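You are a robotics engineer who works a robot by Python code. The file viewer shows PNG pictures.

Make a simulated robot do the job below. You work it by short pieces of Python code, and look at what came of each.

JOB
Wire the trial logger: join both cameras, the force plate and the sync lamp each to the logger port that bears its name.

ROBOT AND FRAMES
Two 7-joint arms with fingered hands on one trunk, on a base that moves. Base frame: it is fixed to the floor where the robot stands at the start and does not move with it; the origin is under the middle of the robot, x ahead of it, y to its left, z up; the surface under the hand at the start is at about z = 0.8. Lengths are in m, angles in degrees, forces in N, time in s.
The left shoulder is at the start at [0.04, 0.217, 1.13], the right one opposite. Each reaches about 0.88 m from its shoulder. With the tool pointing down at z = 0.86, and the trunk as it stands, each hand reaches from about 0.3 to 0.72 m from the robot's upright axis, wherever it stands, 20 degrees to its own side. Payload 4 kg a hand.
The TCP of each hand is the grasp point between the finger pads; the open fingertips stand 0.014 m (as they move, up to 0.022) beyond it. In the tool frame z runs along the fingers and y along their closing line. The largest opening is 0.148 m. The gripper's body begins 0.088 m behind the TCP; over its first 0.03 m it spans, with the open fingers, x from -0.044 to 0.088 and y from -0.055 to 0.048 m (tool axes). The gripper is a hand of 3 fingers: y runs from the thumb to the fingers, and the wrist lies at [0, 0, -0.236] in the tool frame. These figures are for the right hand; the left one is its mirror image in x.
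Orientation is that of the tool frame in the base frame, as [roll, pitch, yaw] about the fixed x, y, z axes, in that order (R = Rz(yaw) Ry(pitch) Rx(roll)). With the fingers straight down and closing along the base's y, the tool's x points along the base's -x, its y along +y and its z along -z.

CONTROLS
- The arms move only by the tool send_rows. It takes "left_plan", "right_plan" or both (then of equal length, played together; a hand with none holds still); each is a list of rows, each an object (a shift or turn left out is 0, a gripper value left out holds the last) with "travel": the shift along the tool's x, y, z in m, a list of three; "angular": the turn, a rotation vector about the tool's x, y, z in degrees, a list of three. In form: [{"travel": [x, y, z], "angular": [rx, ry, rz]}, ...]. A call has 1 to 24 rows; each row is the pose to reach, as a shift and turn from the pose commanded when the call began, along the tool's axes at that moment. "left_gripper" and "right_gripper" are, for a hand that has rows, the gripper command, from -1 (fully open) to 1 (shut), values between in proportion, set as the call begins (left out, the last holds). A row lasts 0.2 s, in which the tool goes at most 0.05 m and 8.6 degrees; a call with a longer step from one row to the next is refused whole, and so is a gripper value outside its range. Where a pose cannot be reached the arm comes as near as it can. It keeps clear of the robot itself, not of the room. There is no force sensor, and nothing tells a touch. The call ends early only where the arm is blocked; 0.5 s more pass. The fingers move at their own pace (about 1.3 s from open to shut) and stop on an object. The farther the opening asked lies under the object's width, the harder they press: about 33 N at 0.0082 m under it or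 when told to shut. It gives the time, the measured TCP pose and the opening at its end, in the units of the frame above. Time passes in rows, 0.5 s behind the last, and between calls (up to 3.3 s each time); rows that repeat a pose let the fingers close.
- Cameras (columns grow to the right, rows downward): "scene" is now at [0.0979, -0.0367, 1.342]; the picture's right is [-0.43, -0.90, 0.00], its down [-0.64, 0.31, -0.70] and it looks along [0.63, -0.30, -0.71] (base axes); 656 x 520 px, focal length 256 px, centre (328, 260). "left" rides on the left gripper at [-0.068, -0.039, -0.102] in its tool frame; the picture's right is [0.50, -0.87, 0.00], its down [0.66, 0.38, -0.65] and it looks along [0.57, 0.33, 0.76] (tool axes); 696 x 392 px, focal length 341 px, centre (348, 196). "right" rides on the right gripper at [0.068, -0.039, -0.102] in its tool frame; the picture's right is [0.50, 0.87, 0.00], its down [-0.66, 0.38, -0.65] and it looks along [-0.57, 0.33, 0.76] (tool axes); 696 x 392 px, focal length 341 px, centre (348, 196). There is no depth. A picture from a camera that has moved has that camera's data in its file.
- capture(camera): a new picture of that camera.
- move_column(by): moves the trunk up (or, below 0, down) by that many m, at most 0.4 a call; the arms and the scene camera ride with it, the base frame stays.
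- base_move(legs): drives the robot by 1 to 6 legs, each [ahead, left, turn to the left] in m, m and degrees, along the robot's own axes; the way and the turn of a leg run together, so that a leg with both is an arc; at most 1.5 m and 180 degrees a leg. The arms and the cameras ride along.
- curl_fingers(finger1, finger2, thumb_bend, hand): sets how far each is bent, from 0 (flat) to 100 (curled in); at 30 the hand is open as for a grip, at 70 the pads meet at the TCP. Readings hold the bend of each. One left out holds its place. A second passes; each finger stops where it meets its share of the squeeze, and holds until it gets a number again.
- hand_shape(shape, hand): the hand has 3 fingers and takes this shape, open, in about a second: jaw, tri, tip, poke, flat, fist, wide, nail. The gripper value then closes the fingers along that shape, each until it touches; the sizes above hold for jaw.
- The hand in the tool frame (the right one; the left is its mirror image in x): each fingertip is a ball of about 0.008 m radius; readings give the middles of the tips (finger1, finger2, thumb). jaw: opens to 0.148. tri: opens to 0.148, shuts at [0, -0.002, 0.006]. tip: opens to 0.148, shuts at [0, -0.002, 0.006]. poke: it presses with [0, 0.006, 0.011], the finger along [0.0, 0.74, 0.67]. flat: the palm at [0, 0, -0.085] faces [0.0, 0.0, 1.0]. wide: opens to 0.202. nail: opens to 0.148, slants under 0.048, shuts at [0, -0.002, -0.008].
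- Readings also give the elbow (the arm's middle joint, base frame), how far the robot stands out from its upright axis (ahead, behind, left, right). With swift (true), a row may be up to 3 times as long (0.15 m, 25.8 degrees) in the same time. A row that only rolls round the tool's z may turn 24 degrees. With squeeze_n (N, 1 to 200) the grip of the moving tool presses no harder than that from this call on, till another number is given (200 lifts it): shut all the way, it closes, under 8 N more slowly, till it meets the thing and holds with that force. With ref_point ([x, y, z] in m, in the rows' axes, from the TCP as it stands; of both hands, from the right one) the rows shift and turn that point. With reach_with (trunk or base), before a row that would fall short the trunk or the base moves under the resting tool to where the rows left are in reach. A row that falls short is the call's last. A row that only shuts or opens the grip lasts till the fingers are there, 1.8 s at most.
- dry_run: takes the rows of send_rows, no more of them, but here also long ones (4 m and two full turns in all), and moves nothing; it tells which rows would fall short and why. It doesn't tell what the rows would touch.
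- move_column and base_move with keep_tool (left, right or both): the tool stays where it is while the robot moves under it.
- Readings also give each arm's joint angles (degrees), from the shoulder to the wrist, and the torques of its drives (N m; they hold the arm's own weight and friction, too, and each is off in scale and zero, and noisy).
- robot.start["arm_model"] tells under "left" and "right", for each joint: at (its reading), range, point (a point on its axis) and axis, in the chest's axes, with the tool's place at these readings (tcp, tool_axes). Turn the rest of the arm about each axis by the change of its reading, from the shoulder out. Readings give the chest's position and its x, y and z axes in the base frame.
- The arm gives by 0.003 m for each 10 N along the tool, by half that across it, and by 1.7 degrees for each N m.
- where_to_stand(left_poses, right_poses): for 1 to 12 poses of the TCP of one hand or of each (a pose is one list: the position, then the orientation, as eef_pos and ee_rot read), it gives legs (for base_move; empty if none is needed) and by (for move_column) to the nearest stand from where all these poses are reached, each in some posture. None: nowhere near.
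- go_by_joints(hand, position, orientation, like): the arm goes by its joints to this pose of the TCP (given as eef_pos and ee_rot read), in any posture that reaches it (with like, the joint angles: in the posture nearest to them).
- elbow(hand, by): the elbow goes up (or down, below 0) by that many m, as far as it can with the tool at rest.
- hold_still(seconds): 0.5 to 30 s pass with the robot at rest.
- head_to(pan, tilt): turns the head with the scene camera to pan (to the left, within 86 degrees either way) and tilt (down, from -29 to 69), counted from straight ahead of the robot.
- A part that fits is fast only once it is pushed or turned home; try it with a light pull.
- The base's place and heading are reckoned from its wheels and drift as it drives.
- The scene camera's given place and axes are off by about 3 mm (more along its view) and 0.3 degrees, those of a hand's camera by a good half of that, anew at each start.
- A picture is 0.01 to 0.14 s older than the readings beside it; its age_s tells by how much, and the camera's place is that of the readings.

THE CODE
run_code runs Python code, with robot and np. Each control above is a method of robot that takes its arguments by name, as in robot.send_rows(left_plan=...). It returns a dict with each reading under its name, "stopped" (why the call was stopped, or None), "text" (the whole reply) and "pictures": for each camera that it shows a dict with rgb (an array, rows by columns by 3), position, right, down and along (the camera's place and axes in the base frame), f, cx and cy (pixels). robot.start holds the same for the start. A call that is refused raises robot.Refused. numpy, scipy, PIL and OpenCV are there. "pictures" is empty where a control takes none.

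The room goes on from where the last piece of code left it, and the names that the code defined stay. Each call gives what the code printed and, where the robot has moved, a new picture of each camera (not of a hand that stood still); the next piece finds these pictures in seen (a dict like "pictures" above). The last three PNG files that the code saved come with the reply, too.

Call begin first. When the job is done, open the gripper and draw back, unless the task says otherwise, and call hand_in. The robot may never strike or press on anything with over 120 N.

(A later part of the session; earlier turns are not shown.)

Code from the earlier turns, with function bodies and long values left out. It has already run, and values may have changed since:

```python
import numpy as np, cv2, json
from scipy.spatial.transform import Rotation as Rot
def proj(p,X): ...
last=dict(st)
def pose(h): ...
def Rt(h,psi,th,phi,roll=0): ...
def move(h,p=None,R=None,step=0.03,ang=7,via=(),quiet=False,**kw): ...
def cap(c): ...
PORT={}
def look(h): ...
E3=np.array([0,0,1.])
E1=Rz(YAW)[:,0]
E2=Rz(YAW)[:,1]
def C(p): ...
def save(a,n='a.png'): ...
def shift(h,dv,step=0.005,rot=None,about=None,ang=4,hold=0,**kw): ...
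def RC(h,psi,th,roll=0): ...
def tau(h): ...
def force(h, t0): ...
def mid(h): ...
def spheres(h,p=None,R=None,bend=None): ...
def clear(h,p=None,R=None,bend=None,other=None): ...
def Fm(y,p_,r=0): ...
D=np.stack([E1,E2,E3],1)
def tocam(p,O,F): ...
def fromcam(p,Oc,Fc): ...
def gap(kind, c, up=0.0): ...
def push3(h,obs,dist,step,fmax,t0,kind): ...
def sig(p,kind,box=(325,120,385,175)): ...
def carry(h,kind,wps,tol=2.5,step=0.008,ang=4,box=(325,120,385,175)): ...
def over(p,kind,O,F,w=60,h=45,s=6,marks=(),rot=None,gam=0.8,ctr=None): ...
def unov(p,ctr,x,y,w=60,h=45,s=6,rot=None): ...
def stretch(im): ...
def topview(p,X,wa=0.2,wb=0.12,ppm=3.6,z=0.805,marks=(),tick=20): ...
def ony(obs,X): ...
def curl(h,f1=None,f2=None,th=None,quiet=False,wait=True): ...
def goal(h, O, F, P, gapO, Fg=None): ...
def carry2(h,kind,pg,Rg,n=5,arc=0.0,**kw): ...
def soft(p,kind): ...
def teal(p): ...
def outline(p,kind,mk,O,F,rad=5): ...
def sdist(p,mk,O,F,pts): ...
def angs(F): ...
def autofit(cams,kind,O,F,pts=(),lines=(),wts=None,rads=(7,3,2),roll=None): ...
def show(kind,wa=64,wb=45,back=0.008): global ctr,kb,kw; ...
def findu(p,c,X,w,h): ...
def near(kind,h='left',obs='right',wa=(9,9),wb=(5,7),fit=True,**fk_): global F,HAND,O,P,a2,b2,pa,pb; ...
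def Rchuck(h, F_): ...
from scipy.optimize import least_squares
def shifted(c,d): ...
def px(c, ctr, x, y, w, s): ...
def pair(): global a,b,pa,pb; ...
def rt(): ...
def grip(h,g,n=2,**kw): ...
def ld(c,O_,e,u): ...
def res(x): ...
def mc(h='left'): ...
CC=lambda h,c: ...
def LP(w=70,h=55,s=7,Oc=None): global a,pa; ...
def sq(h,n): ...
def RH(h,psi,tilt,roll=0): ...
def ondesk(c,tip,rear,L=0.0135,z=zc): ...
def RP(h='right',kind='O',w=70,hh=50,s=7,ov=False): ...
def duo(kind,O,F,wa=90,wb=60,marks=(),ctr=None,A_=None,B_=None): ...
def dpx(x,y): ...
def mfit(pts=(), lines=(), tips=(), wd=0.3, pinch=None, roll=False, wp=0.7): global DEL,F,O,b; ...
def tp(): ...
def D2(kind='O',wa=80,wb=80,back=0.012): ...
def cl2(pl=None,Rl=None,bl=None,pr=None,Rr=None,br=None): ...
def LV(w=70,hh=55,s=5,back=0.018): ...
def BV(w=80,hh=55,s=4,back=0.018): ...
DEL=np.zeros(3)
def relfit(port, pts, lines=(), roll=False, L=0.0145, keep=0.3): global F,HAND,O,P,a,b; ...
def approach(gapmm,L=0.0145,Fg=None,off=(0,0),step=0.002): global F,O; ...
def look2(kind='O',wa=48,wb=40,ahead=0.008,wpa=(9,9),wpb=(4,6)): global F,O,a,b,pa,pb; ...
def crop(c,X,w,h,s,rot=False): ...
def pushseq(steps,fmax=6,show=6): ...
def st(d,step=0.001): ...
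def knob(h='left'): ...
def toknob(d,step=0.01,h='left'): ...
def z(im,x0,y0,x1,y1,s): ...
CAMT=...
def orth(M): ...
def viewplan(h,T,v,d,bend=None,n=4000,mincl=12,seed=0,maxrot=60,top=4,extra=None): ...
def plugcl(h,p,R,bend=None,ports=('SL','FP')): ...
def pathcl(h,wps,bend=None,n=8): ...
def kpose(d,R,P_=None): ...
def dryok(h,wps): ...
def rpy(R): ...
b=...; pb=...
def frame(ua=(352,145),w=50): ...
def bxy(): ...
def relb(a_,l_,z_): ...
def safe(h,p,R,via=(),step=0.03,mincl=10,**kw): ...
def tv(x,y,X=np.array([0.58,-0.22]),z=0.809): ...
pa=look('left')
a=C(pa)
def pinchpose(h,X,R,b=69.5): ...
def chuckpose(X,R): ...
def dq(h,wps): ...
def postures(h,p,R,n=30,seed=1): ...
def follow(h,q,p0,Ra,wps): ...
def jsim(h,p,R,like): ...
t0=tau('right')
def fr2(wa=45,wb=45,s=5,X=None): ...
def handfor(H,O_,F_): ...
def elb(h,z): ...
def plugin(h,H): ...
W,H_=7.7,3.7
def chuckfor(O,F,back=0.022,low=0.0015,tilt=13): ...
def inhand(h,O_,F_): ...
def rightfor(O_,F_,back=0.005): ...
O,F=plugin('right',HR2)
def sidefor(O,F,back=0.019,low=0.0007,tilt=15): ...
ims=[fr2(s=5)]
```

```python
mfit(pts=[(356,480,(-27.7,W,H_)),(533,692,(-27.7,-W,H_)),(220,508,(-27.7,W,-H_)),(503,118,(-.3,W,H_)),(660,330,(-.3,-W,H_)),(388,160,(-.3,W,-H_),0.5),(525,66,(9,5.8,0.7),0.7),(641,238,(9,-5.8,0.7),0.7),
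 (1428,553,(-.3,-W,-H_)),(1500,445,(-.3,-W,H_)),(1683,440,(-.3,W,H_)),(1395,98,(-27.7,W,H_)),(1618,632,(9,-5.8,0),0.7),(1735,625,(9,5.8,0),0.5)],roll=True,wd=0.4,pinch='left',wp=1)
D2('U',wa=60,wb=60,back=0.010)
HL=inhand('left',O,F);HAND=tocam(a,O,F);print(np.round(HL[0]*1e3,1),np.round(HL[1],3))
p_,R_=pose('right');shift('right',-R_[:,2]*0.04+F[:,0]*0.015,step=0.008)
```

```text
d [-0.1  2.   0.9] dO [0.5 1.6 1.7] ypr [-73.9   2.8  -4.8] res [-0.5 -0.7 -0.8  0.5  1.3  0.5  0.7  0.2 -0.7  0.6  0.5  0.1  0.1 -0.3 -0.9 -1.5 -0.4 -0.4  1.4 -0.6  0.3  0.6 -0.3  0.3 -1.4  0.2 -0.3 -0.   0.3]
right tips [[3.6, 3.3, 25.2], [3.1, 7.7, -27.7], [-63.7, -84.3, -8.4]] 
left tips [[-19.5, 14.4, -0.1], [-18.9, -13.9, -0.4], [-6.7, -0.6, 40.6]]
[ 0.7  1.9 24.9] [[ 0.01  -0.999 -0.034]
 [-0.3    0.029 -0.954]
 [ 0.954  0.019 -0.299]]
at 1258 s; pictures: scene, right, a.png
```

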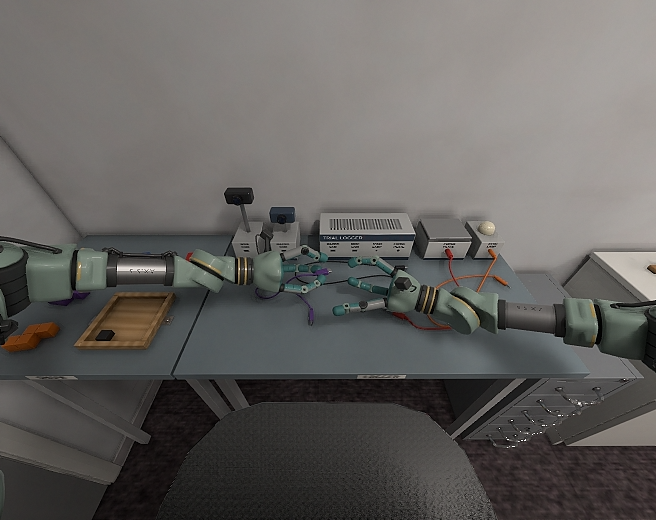

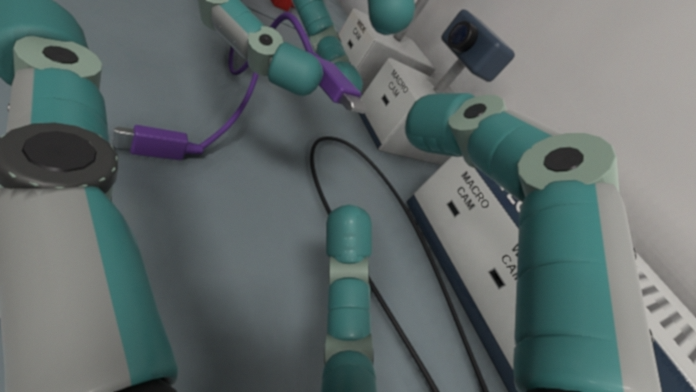

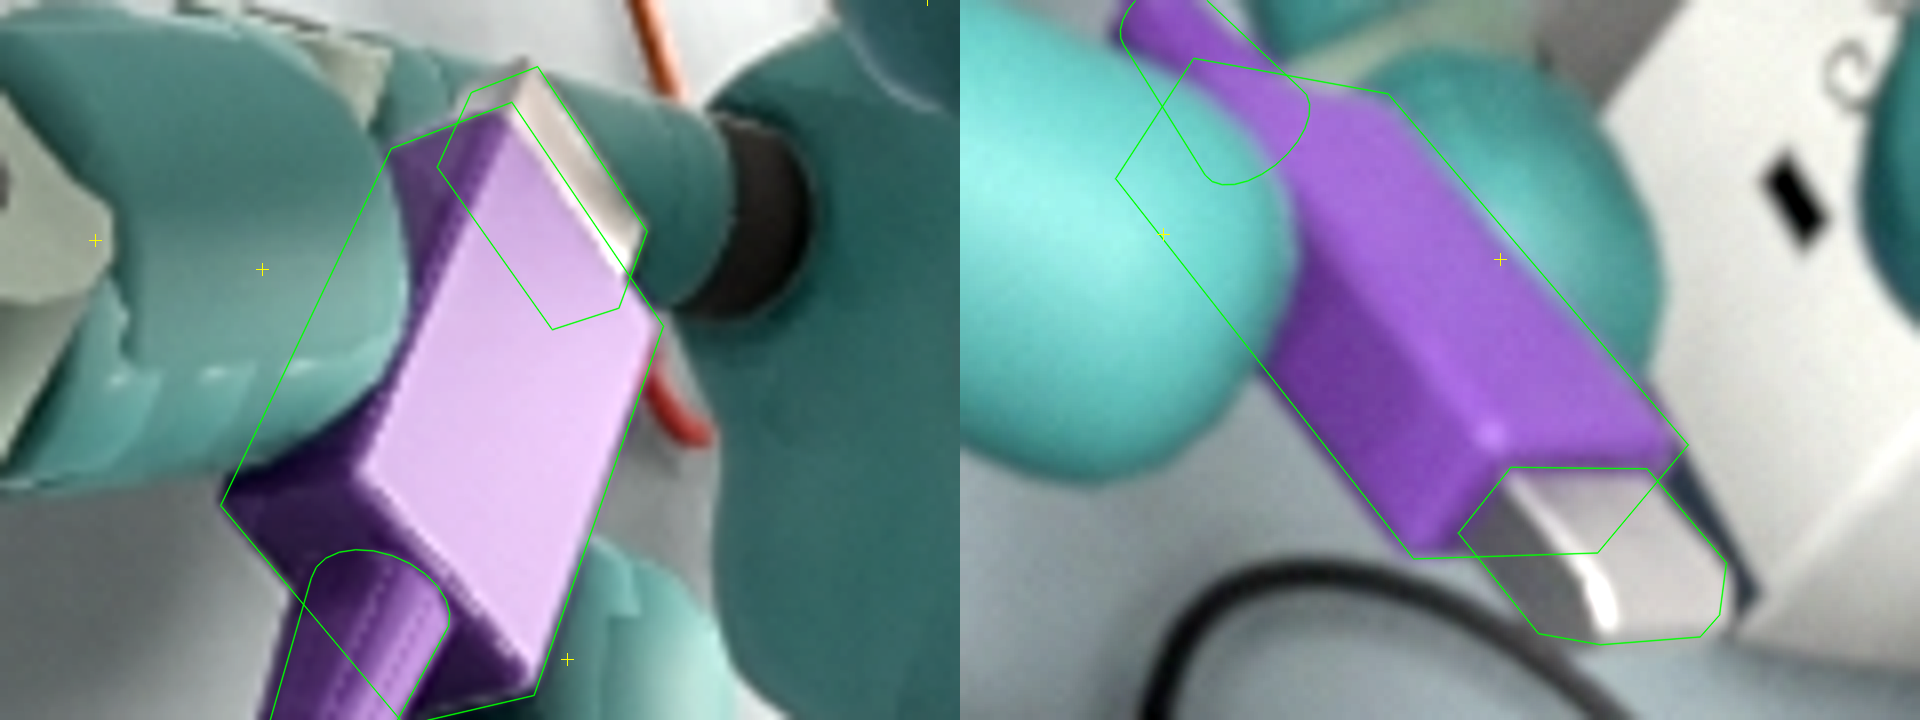

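```python
P=PORT['MC'].copy();curl('right',45,45,45)
pL,RL=handfor(HL,P-E1*0.0,D);print('left at full insertion',clear('left',pL,RL,(65,65,64)))
po=P-0.07*E1-0.125*E2+[0,0,0.012];Ro=Rt('right',72,35,178)
print('observer',clear('right',po,Ro,(40,45,40)),cl2(pL,RL,(65,65,64),po,Ro,(40,45,40)),'cam',np.round((po+Ro@CAMT['right'][0]-P)@D*1e3))
print(dq('right',[(relb(0.55,-0.15,0.98),RC('right',60,50)),(po+[-0.03,-0.02,0.08],Ro),(po,Ro)]))
print(last['right_joint angles'])
for q,m,el in postures('right',po,Ro): print(np.round(q),round(m),np.round(el,3))
```

```text
bend [45.0, 45.0, 44.0] tips [[46.8, 26.8, 5.9], [-46.6, 27.1, 5.7], [0.8, -54.1, 5.4]]
left at full insertion {'desk': 24, 'MC': 1, 'other': 88}
observer {'desk': 16, 'L1': 14, 'other': 33} (np.float64(33.9), 15, 23) cam [-111. -241.   51.]
: row 2, 3 (row 2: joint 7 at its end (1 is at the shoulder); short by 0.073 m and 130.0 degrees; another po
[71.8, 50.7, -104.1, 107.0, -115.9, -25.1, -74.9]
[  82.   23.  -88.   76. -100.   64.   81.] 46 [ 0.371 -0.406  1.064]
[ 69.  20. -64.  76. 104. -83. -58.] 43 [ 0.362 -0.389  0.998]
at 1261 s; pictures: scene, right
```

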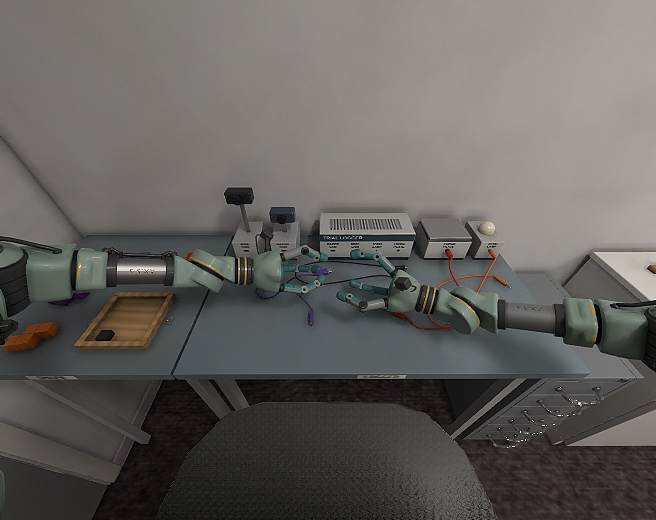

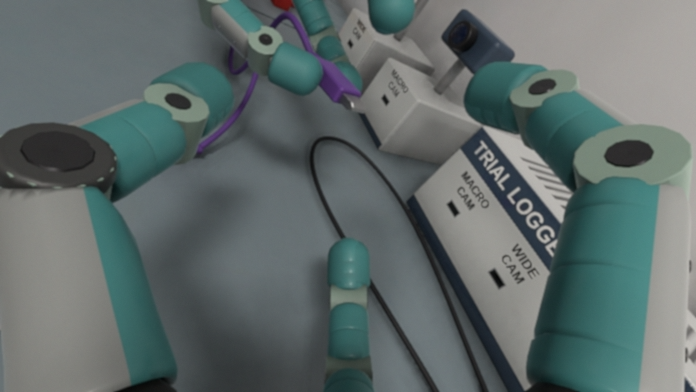

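```python
pL0,_=handfor(HL,P-E1*0.04,D)
ex=lambda p,R: min(cl2(pL,RL,(65,65,60),p,R,None)[0],cl2(pL0,RL,(65,65,60),p,R,None)[0])>15
_clear=clear
def clear_no(h,p=None,R=None,bend=None,other=None):
    c=_clear(h,p,R,bend,other);c.pop('other');return c
def viewplan2(*A,**K):
    global clear
    clear=clear_no
    try: return viewplan(*A,**K)
    finally: clear=_clear
for d in (0.19,0.22):
  for v in (-0.5*E1-0.85*E2+0.55*E3,-0.45*E1-0.85*E2+0.3*E3):
    print(d,np.round(v@D,2));vp=viewplan2('right',P-E1*0.005,v,d,maxrot=50,n=3000,top=2,mincl=14,extra=ex)
```

```text
0.19 [-0.5  -0.85  0.55]
0.19 [-0.45 -0.85  0.3 ]
0.22 [-0.5  -0.85  0.55]
0.22 [-0.45 -0.85  0.3 ]
at 1261 s; pictures: none, as the robot has not moved
```

```python
def observer(P_,poses_left,bends=((45,45,45),(55,55,55),(68,68,68)),n=25000,maxrot=60,seed=0,mincl=12,dmax=0.27,h='right',top=6,Ra=None):
    rng=np.random.default_rng(seed);c,M=CAMT[h];M=orth(M);Ra=pose(h)[1] if Ra is None else Ra;res=[];T=P_-E1*0.008
    SL_=np.vstack([spheres('left',p,R,(65,65,62)) for p,R in poses_left])
    for k in range(n):
        az=rng.uniform(55,85);el=rng.uniform(5,40);d=rng.uniform(0.15,dmax);bend=bends[k%len(bends)]
        v=np.cos(np.radians(el))*(-E1*np.cos(np.radians(az))-E2*np.sin(np.radians(az)))+E3*np.sin(np.radians(el));cp=T+d*v
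        R=Rot.from_rotvec(rng.normal(size=3)*np.radians(maxrot)/2).as_matrix()@Ra
        x=(R@M).T@(-v)
        if x[2]<0.3: continue
        u=np.array([348,196])+341*x[:2]/x[2]
        if not(70<u[0]<626 and 45<u[1]<345): continue
        p=cp-R@c;S=spheres(h,p,R,bend)
        if (S[:,2]-S[:,3]).min()<0.802+mincl*1e-3: continue
        t=np.clip((S[:36,:3]-cp)@(-v),0,d);occ=(np.linalg.norm(S[:36,:3]-cp+np.outer(t,v),axis=1)-0.012)/np.maximum(t,0.03)
        if occ.min()<0.025/d: continue
        if (np.linalg.norm(S[:,None,:3]-SL_[None,:,:3],axis=2)-S[:,None,3]-SL_[None,:,3]).min()<0.015: continue
        cl=clear_no(h,p,R,bend)
        if min(cl.values())<mincl: continue
        rot=np.degrees(np.linalg.norm(Rot.from_matrix(R@Ra.T).as_rotvec()))
        res.append((d*x[2]*1000+0.6*rot+1.2*el,p,R,bend,d,az,el,rot,u,cl))
    res.sort(key=lambda r:r[0])
    for r_ in res[:top]: print(round(r_[0]),np.round(r_[1],3),r_[3],'d %.3f az %d el %d rot %d'%r_[4:8],np.round(r_[8]),r_[9])
    return res[:top]
ob=observer(P,[(pL,RL),(pL0,RL)],n=40000)
```

```text
245 [ 0.597 -0.077  0.844] (68, 68, 68) d 0.223 az 58 el 32 rot 55 [623. 134.] {'desk': 13, 'L1': 17}
247 [ 0.703 -0.066  0.955] (68, 68, 68) d 0.228 az 56 el 35 rot 35 [107. 128.] {'desk': 63, 'L1': 16}
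249 [ 0.722 -0.099  0.956] (55, 55, 55) d 0.246 az 64 el 38 rot 27 [81. 70.] {'desk': 89, 'L1': 13}
249 [ 0.697 -0.051  0.968] (68, 68, 68) d 0.227 az 55 el 35 rot 44 [ 89. 148.] {'desk': 75, 'L1': 19}
252 [ 0.707 -0.084  0.941] (68, 68, 68) d 0.233 az 58 el 35 rot 33 [141.  64.] {'desk': 86, 'L1': 12}
257 [ 0.651 -0.058  0.86 ] (68, 68, 68) d 0.208 az 66 el 38 rot 33 [413.  61.] {'desk': 21, 'L1': 12}
at 1261 s; pictures: none, as the robot has not moved
```

```python
curl('right',68,68,68)
safe('right',pose('right')[0]+np.array([0.0,-0.06,0.07]),pose('right')[1],step=0.02)
w=[handfor(HL,O+[0.01,0.03,0.0],Fm(-50,0,0)),handfor(HL,P-E1*0.10+E3*0.035-E2*0.02,Fm(-20,0,0)),handfor(HL,P-E1*0.06+E3*0.015,D),handfor(HL,P-E1*0.035,D)]
print(pathcl('left',w),dq('left',w+[(pL,RL)]))
```

```text
bend [68.0, 68.0, 67.0] tips [[10.2, 6.2, 6.4], [-9.7, 6.1, 5.6], [-0.8, -11.7, 6.2]]
right at [ 0.5297 -0.2033  0.9682] err mm [-1.4 -0.3  2.4] deg [0. 0. 0.] q [88.3, 59.1, -113.8, 110.0, -124.9, -29.2, -55.1]
{'desk': 24, 'MChead': 103, 'other': 106, 'MC': 33} ok
at 1266 s; pictures: scene, right
```

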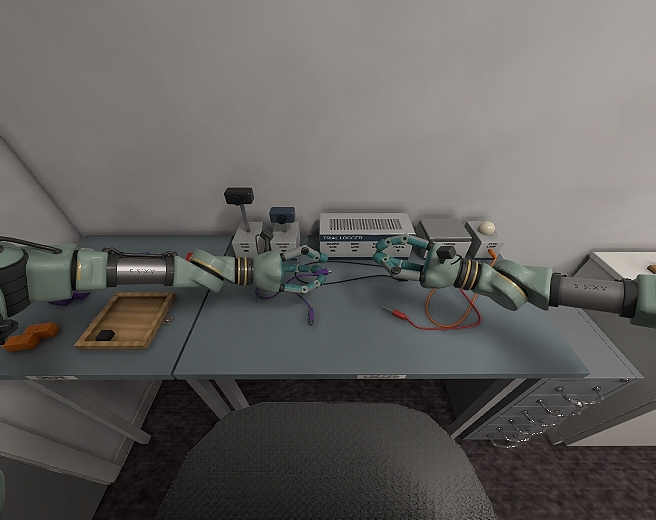

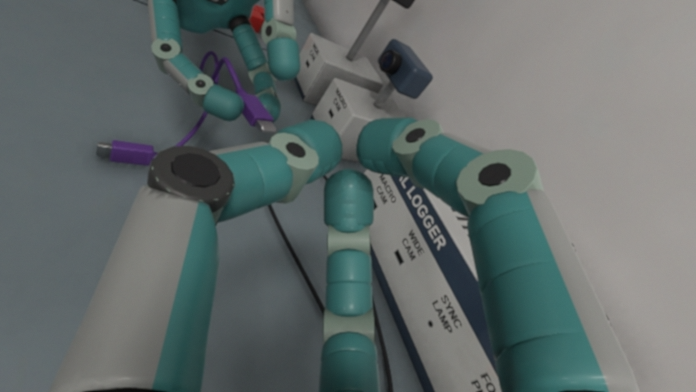

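```python
for k,(p_,R_) in enumerate(w):
    if not dryok('left',[(p_,R_)]): break
    move('left',p_,R_,step=0.012,ang=4);print('   elbow',last['left_elbow'],last['left_fingertips'][:2])
    if last['left_elbow'][2]<0.93: elb('left',0.99)
```

```text
left at [ 0.5555 -0.0403  0.9055] err mm [-0.6  0.2  0.6] deg [0.  0.1 0. ] q [56.1, 48.5, -72.8, 123.0, 31.5, -35.1, -126.3]
   elbow [0.3257, 0.4047, 0.9696] [[-0.0139, 0.0083, 0.0066], [0.0144, 0.0076, 0.0067]]
left at [0.5906 0.0207 0.8856] err mm [-1.   0.3  0.1] deg [-0.1  0.1 -0.1] q [40.5, 41.1, -59.3, 127.9, 18.1, -73.2, -100.9]
   elbow [0.2983, 0.3709, 0.8963] [[-0.0139, 0.0083, 0.0066], [0.0134, 0.0069, 0.0079]]
  elbow [0.3451, 0.3906, 0.9817] [62.1, 45.7, -87.8, 127.9, 13.1, -75.7, -76.9]
left at [0.6325 0.0311 0.8652] err mm [ 1.5  2.1 -0.3] deg [-0.  -0.2  0.1] q [56.0, 33.2, -80.9, 117.9, 19.2, -101.5, -66.2]
   elbow [0.3605, 0.3221, 0.9321] [[-0.0139, 0.0083, 0.0066], [0.0134, 0.0069, 0.0079]]
left at [0.6545 0.0268 0.8518] err mm [-1.4  0.   1.3] deg [-0.  -0.3  0. ] q [57.0, 32.0, -82.4, 111.7, 16.6, -95.5, -66.8]
   elbow [0.3666, 0.3149, 0.9339] [[-0.0139, 0.0083, 0.0066], [0.0134, 0.0069, 0.0079]]
at 1274 s; pictures: scene, left
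```

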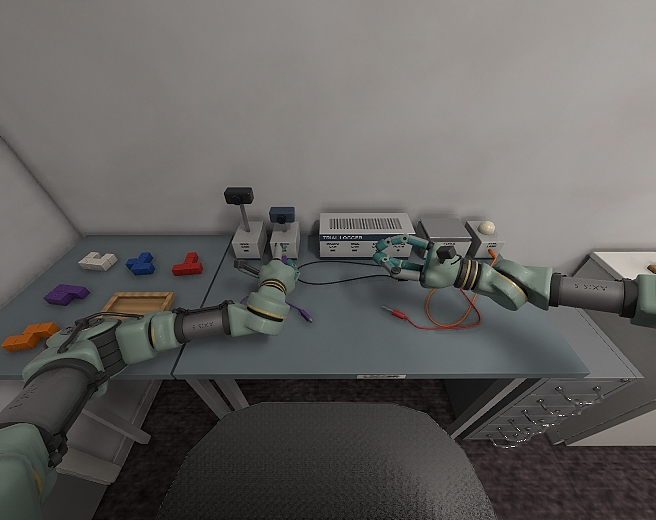

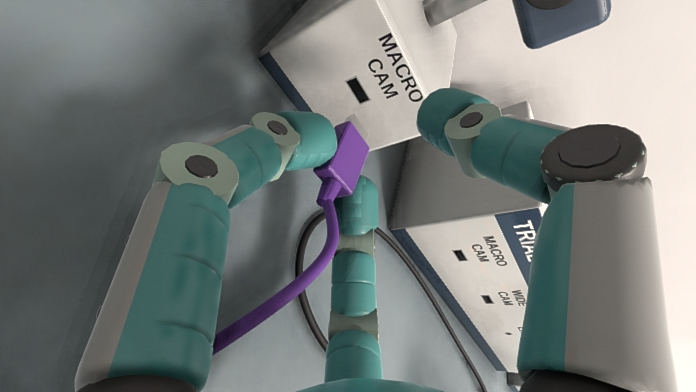

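```python
for i in (1,4,3,5):
    po,Ro=ob[i][1:3]
    if safe('right',po,Ro,via=[(po+np.array([-0.05,-0.04,0.05]),Ro)],step=0.02): print('used',i);break
pair();O,F=fromcam(a,*HAND);print('tip rel port',np.round((O+F[:,0]*0.009-P)@D*1e3,1),np.round(angs(F),1))
SLOT=np.array([[0,sy*0.0067,sz*0.00295] for sy,sz in((1,1),(1,-1),(-1,-1),(-1,1))])
def D3(wa=60,wb=40,ctr=None):
    c_=(O+F[:,0]*0.0+P)/2-E1*0.006 if ctr is None else ctr
    duo('U',O,F,wa=wa,wb=wb,marks=list(P+SLOT@D.T),ctr=c_)
D3()
```

```text
right at [ 0.7054 -0.0676  0.9561] err mm [ 2.3 -1.1  1.6] deg [ 0.4 -0.1  0.3] q [75.1, 23.2, -98.5, 64.0, -126.9, -41.5, -75.8]
used 1
tip rel port [-27.   -0.4   2.4] [ 0.2  0.2 -0.2]
at 1279 s; pictures: scene, right, a.png
```

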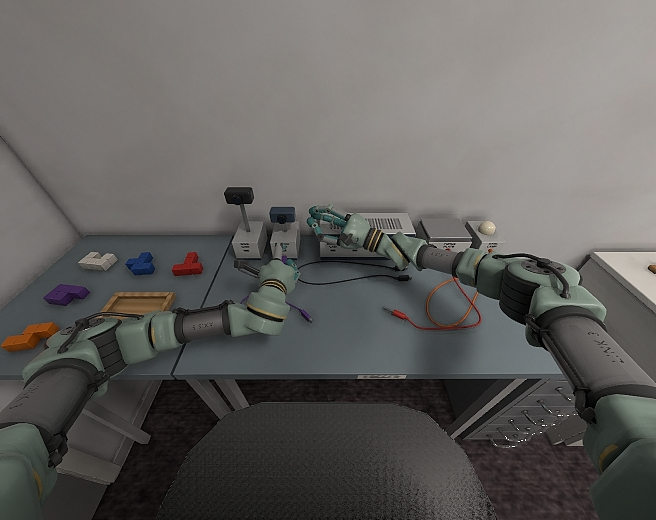

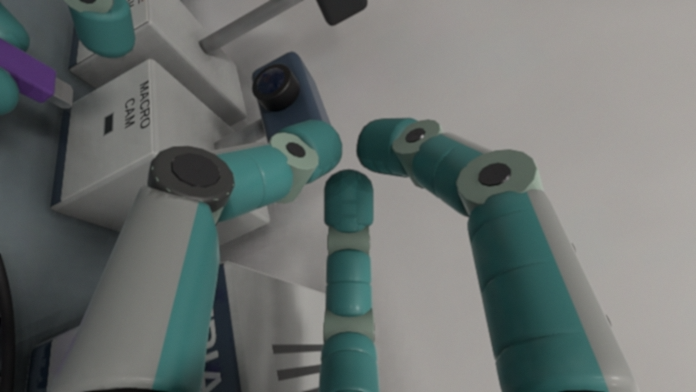

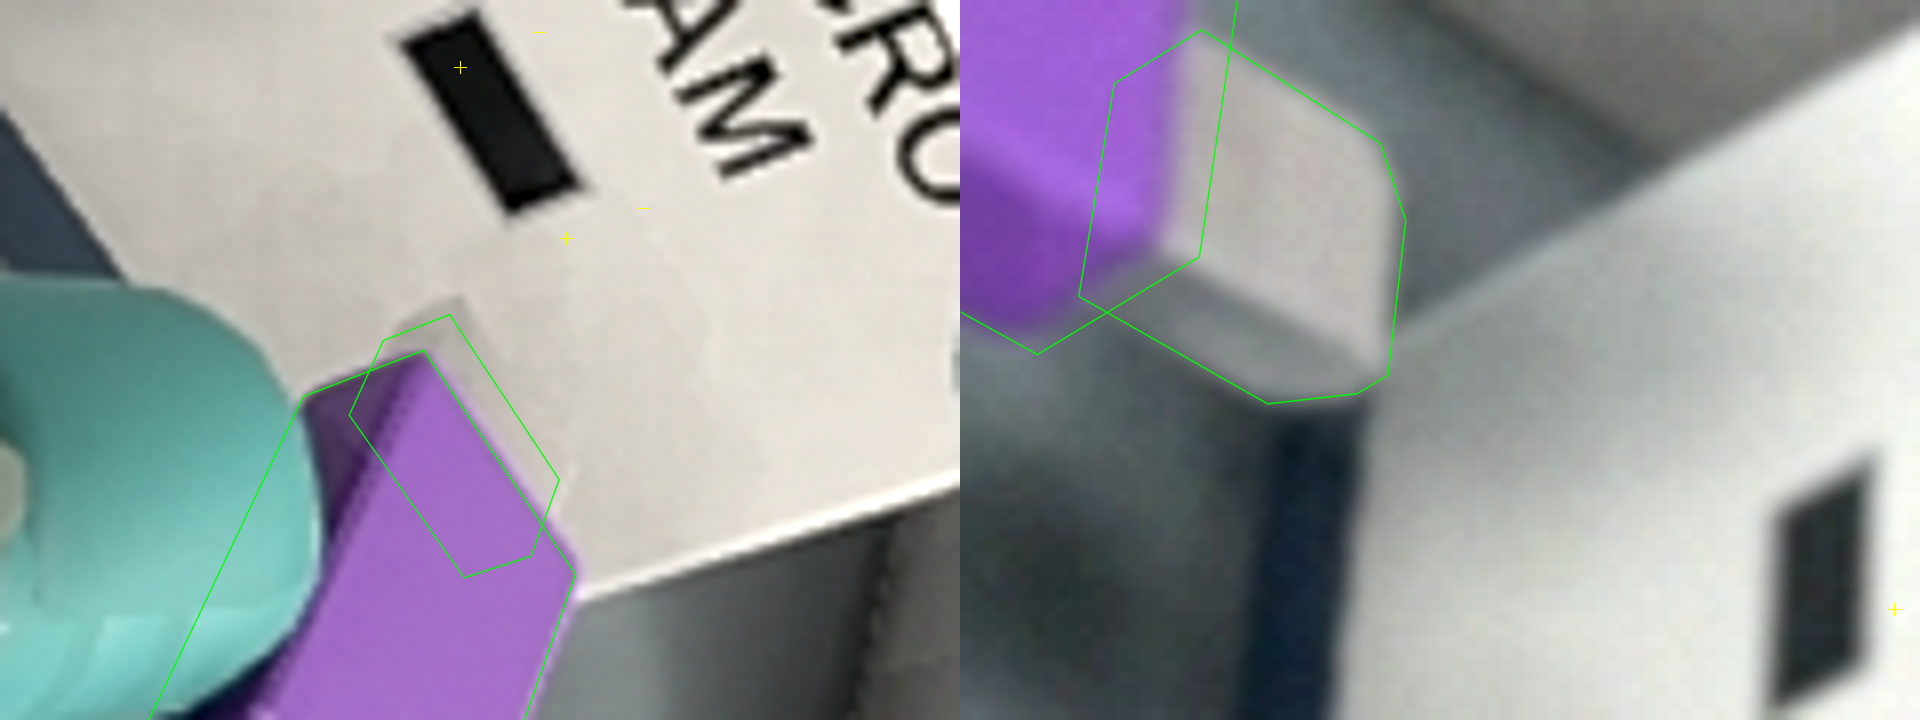

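```python
def portfit(slot,pts=(),wd=0.3,keep=1.5,ka=0.7):
    # slot: (x,y,(sy,sz)); pts: plug points; the plug's pose in the left camera is a prior
    global O,F,P,b,DEL,HAND
    O0,F0=fromcam(a,*HAND);a0=angs(F0)
    S=[(dpx(*t[:2]),np.array([0,t[2][0]*0.0067,t[2][1]*0.00295])) for t in slot];U=[(dpx(*t[:2]),np.array(t[2])*1e-3,t[3] if len(t)>3 else 1) for t in pts]
    def res(x):
        cs={'a':a,'b':shifted(b,x[:3]*1e-3)};P_=P+x[3:6]*1e-3;O_=O0+x[6:9]*1e-3;F_=Fm(*x[9:12]);r=[]
        for (c,u),X in S: r.append(proj(cs[c],P_+D@X)-u)
        for (c,u),X,w_ in U: r.append(w_*(proj(cs[c],O_+F_@X)-u))
        r+=[x[:3]*wd,x[3:6]*0.05,x[6:9]*keep,(x[9:]-a0)*ka];return np.concatenate(r)
    s=least_squares(res,np.r_[np.zeros(9),a0]);x=s.x
    DEL=DEL+x[:3]*1e-3;b=shifted(b,x[:3]*1e-3);P=P+x[3:6]*1e-3;O=O0+x[6:9]*1e-3;F=Fm(*x[9:]);HAND=tocam(a,O,F)
    print('res',np.round(s.fun[:-12],1),'\nd',np.round(x[:3],1),'dP',np.round(x[3:6]@D,1),'dO',np.round(x[6:9]@D,1),'ypr',np.round(x[9:],1),'tip rel port',np.round((O+F[:,0]*0.009-P)@D*1e3,1))
portfit([(400,42,(1,-1)),(472,8,(1,1)),(585,186,(-1,1)),(508,217,(-1,-1)),(1778,512,(1,-1)),(1872,455,(1,1)),(1866,660,(-1,1)),(1770,712,(-1,-1))],
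 [(424,352,(-.3,W,H_)),(576,570,(-.3,-W,H_)),(302,398,(-.3,W,-H_)),(1150,235,(-.3,-W,H_),0.6),(1020,328,(-.3,-W,-H_),0.6),(1380,372,(9,-5.8,0.5),0.6)])
D3(wa=70,wb=60)
```

```text
res [-0.6  0.2  0.3 -0.1 -0.1  0.2 -0.3  0.3  0.1 -0.5  0.6 -0.4  0.4  0.1 -0.2  0.5 -0.3  0.2 -0.6 -0.4  1.1 -0.1  0.5 -0.1 -0.4 -0.1 -1.2  0.6] 
d [ 0.  -1.6  1.9] dP [-3.3  4.3 -1.2] dO [0.1 0.2 0.3] ypr [ 0.7  0.7 -0.8] tip rel port [-23.6  -4.4   3.9]
at 1279 s; pictures: a.png
```

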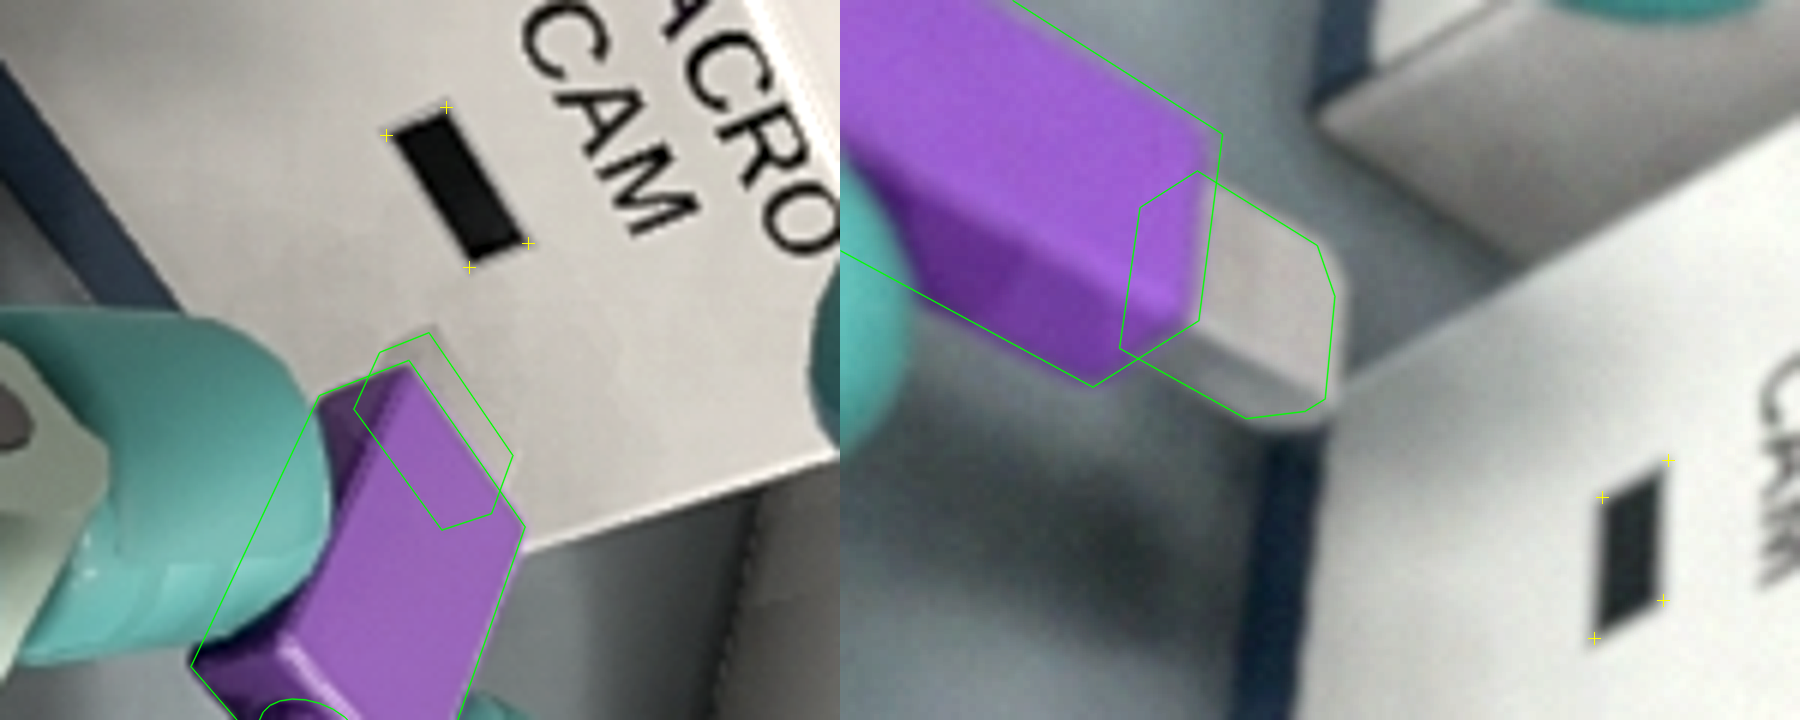

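```python
approach(6.5,L=0.009,Fg=D,step=0.003)
def relook():
    global a,b,O,F,pa,pb
    bo=b;pa=look('left');a=C(pa);b=dict(bo);b['rgb']=cap('right')['rgb'];O,F=fromcam(a,*HAND);print('tip rel port',np.round((O+F[:,0]*0.009-P)@D*1e3,1),np.round(angs(F),1))
relook();D3(wa=48,wb=48)
```

```text
move [17.1  4.4 -3.9] [ 0.8  0.7 -0.7]
tip rel port [-5.7 -0.4 -0.6] [-0.2 -0.2 -0.3]
at 1282 s; pictures: scene, left, a.png
```

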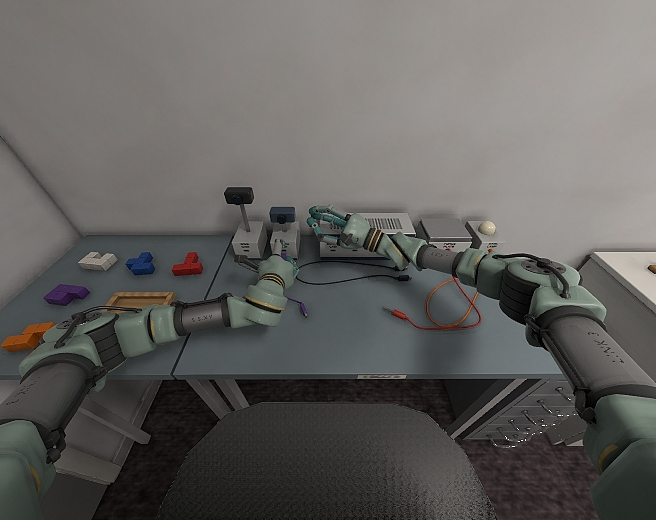

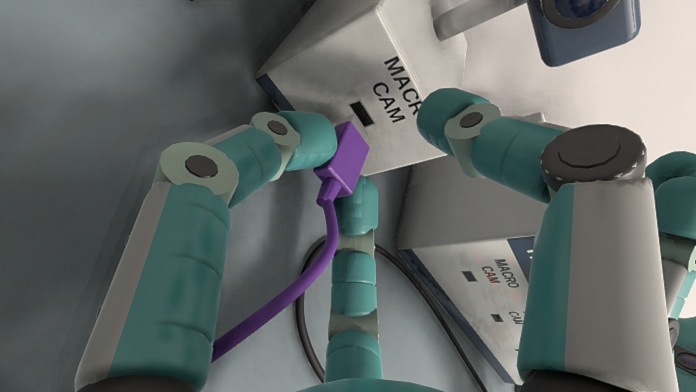

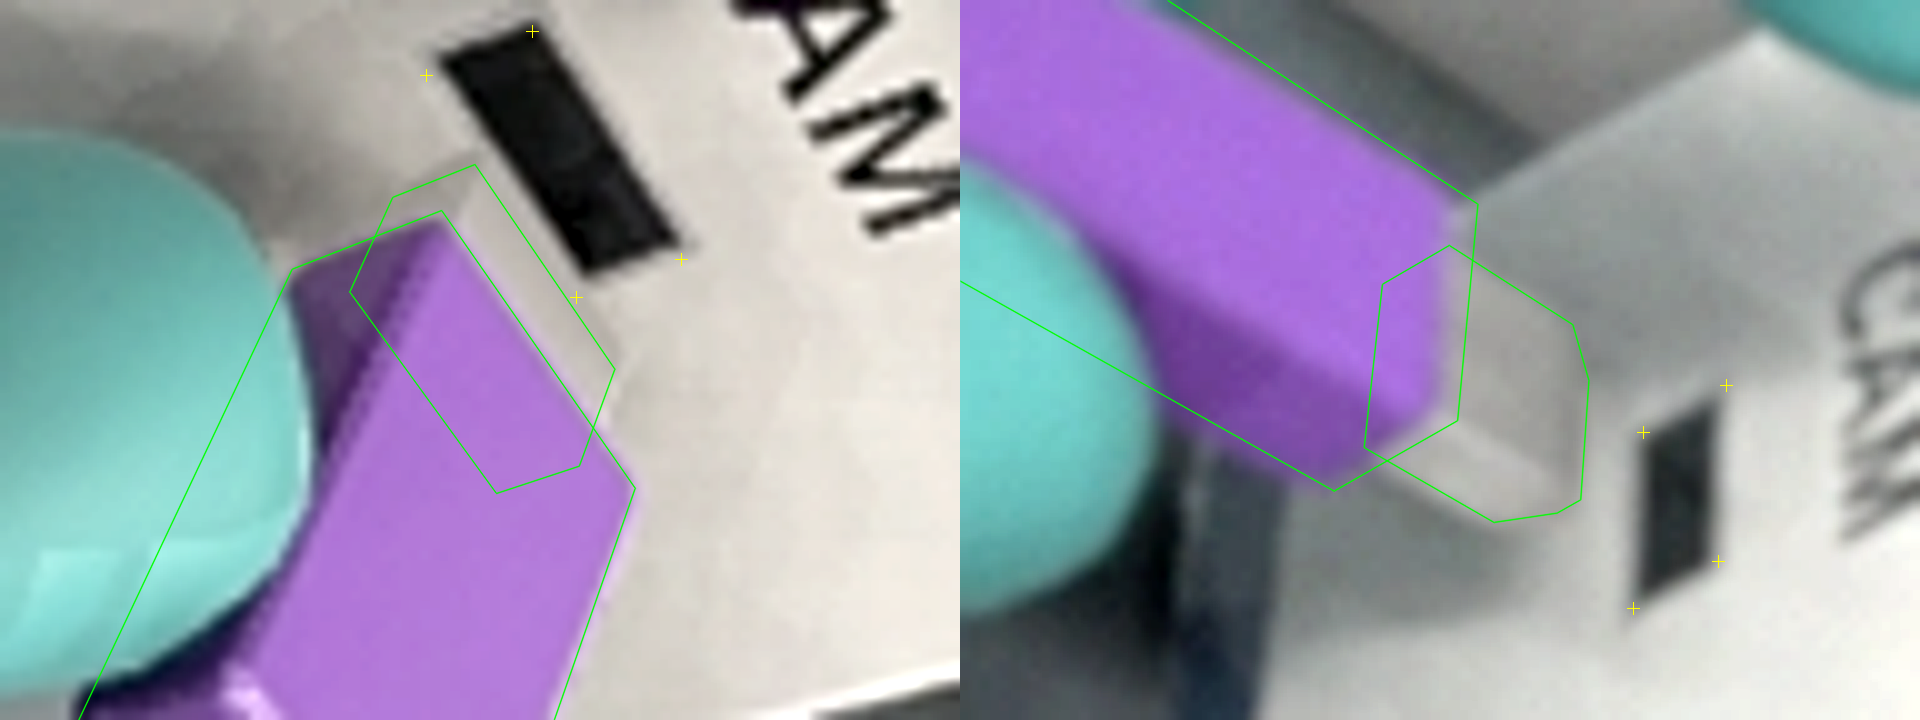

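```python
portfit([(437,58,(1,-1)),(540,17,(1,1)),(688,245,(-1,1)),(588,282,(-1,-1)),(1642,435,(1,-1)),(1720,392,(1,1)),(1716,565,(-1,1)),(1636,610,(-1,-1))],
 [(441,218,(-.3,W,H_)),(638,490,(-.3,-W,H_)),(288,276,(-.3,W,-H_)),(1438,410,(-.3,-W,H_),0.6),(1315,487,(-.3,-W,-H_),0.6),(1457,207,(-.3,W,H_),0.6),(1582,505,(9.6,-5.8,0.5),0.4)])
approach(2.0,L=0.009,step=0.0015)
relook();D3(wa=48,wb=48)
```

```text
res [-0.2  0.3  0.1 -0.   0.1  0.  -0.4  0.1  0.1  0.1  0.5 -0.3  0.2 -0.1 -0.3  0.1 -0.2  0.2 -0.9 -0.4  1.3 -0.1 -0.3  0.2  0.2 -0.4 -0.4 -0.1 -0.4  0.8] 
d [ 0.1 -0.3  1. ] dP [0.7 0.2 0.4] dO [-0.   0.1  0.2] ypr [-0.1 -0.3 -0.8] tip rel port [-6.4 -0.4 -0.8]
move [4.4 0.4 0.8] None
tip rel port [-1.7 -1.8  1.5] [-0.1 -0.4 -0.9]
at 1283 s; pictures: scene, left, a.png
```

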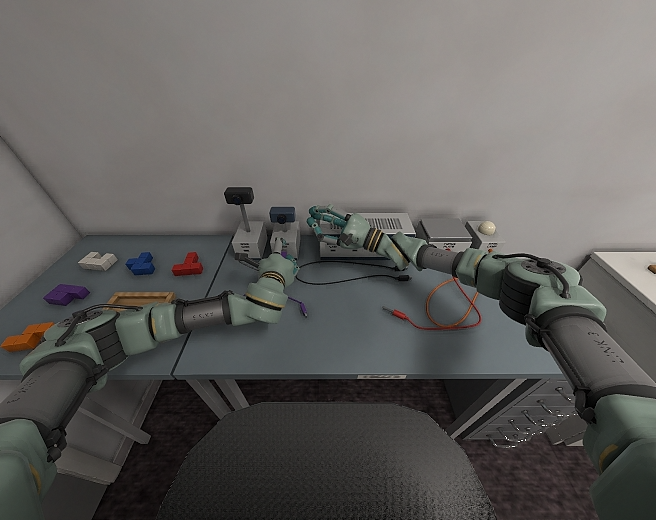

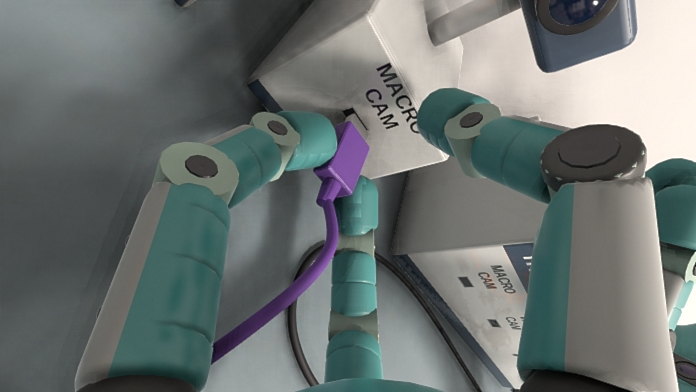

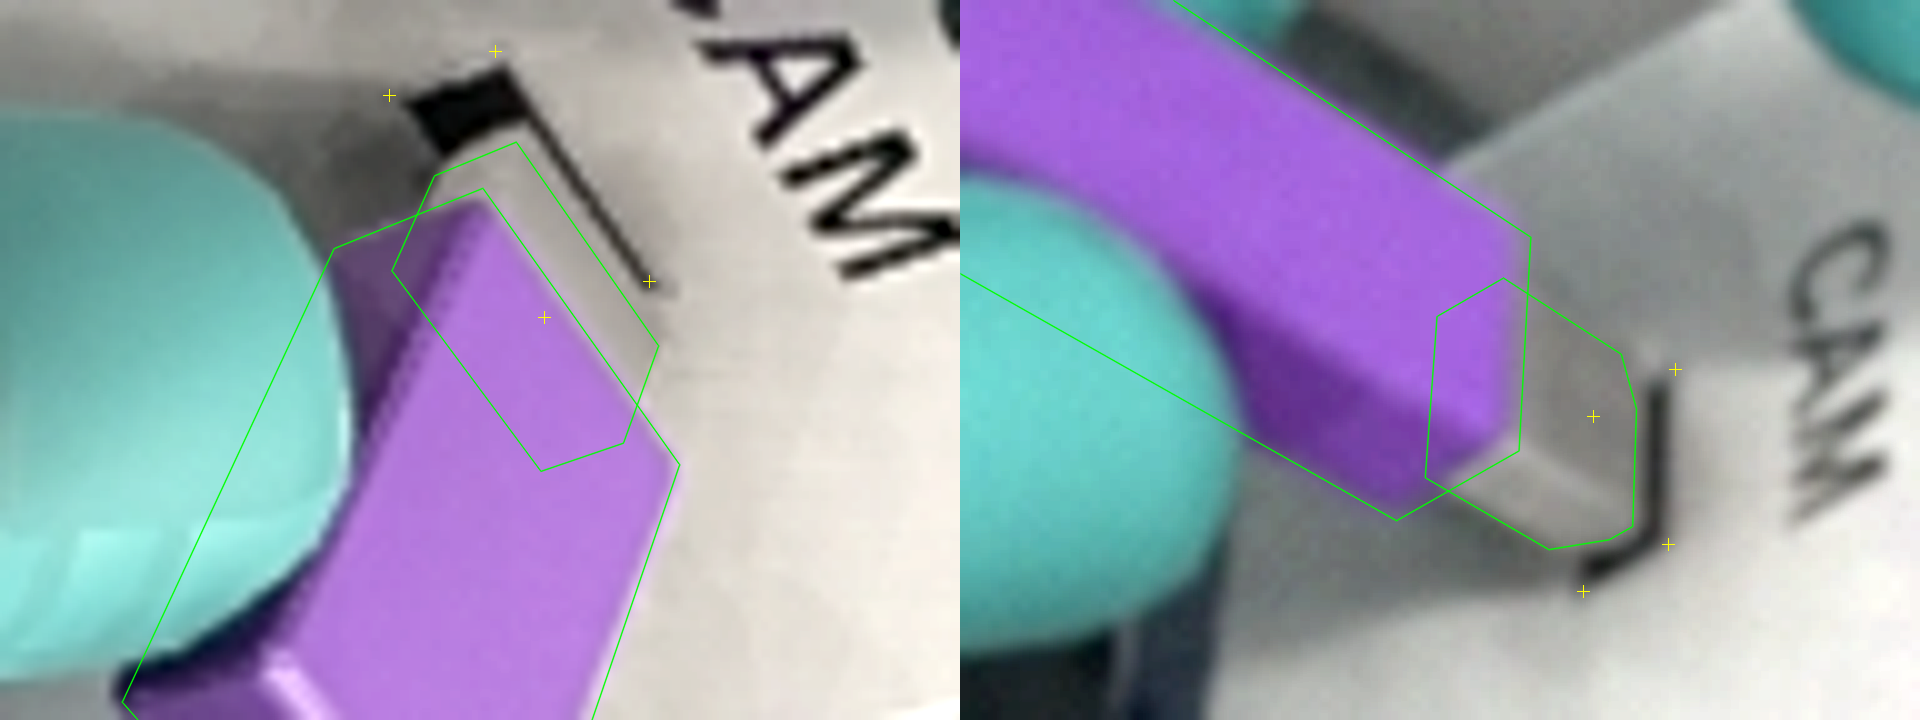

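```python
portfit([(400,105,(1,-1)),(506,62,(1,1)),(662,292,(-1,1)),(1668,373,(1,1)),(1663,546,(-1,1)),(1579,593,(-1,-1))],
 [(481,198,(-.3,W,H_)),(681,468,(-.3,-W,H_)),(332,258,(-.3,W,-H_)),(1502,437,(-.3,-W,H_),0.6),(1380,513,(-.3,-W,-H_),0.6),(1517,228,(-.3,W,H_),0.6),(1638,528,(9.6,-5.8,0.5),0.4)])
D3(wa=48,wb=48)
```

```text
res [ 0.1  0.   0.1  0.  -0.2 -0.1  0.2 -0.2 -0.   0.1 -0.2  0.1 -0.2  0.3 -1.  -0.3  1.  -0.1 -0.   0.   0.5 -0.6 -0.3  0.2 -0.3  0.7] 
d [ 0.4 -0.1  0. ] dP [-0.  -0.7  0.2] dO [-0.1 -0.   0.1] ypr [ 0.  -0.5 -1.3] tip rel port [-1.7 -1.1  1.5]
at 1283 s; pictures: a.png
```

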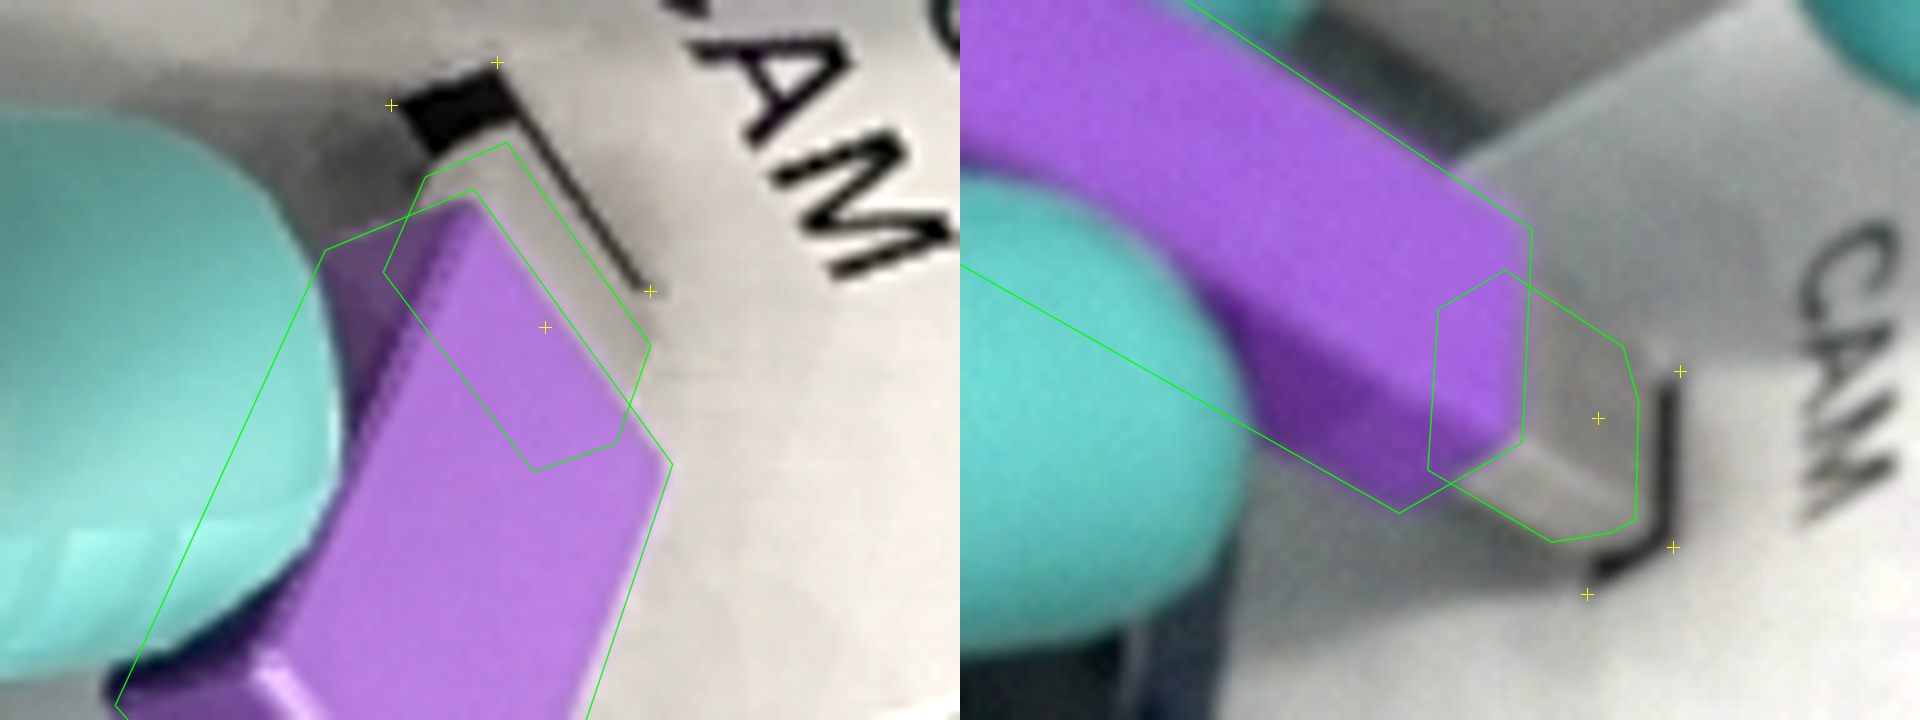

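```python
def frame(ua=(352,135),w=45):
    l=cap('left')['rgb'];r=dict(b);r['rgb']=cap('right')['rgb']
    A=cv2.resize(l[ua[1]-42:ua[1]+52,ua[0]-w:ua[0]+w],None,fx=5,fy=5,interpolation=cv2.INTER_CUBIC)
    B=crop(r,P-E1*0.010,w,36,5);B=np.clip(B*1.35,0,255).astype(np.uint8)
    return np.vstack([A,B])
def pushu(steps,fmax=6,show=4):
    ims=[]
    for d in steps:
        shift('left',D@np.array(d)*1e-3,step=0.0015);F_=force('left',t0)
        print('mid',np.round((mid('left')-P)@D*1e3,1),'F',np.round(F_,1),np.round(np.array(last['left_fingertips'][:2])*1e3,1).tolist());ims.append(frame())
        if np.linalg.norm(F_)>fmax or last.get('stopped'): break
    save(np.hstack(ims[-show:]))
t0=tau('left')
pushu([(0,1.0,-1.3),(1.5,0,0),(1.5,0,0),(1.5,0,0)],fmax=6)
```

```text
mid [-28.5   1.8  -2.3] F [-1.9 -0.1  0.8] [[-13.9, 8.3, 6.6], [13.4, 6.9, 7.9]]
mid [-27.7   2.5  -4.1] F [-3.1  0.   1. ] [[-13.9, 8.3, 6.6], [13.4, 6.9, 7.9]]
mid [-27.8   2.3  -4.4] F [-3.6 -0.2  0.8] [[-13.9, 8.3, 6.6], [13.4, 6.9, 7.9]]
mid [-26.    2.3  -4.4] F [-5.6  0.5  1.3] [[-13.9, 8.3, 6.6], [13.4, 6.9, 7.9]]
at 1286 s; pictures: scene, a.png
```

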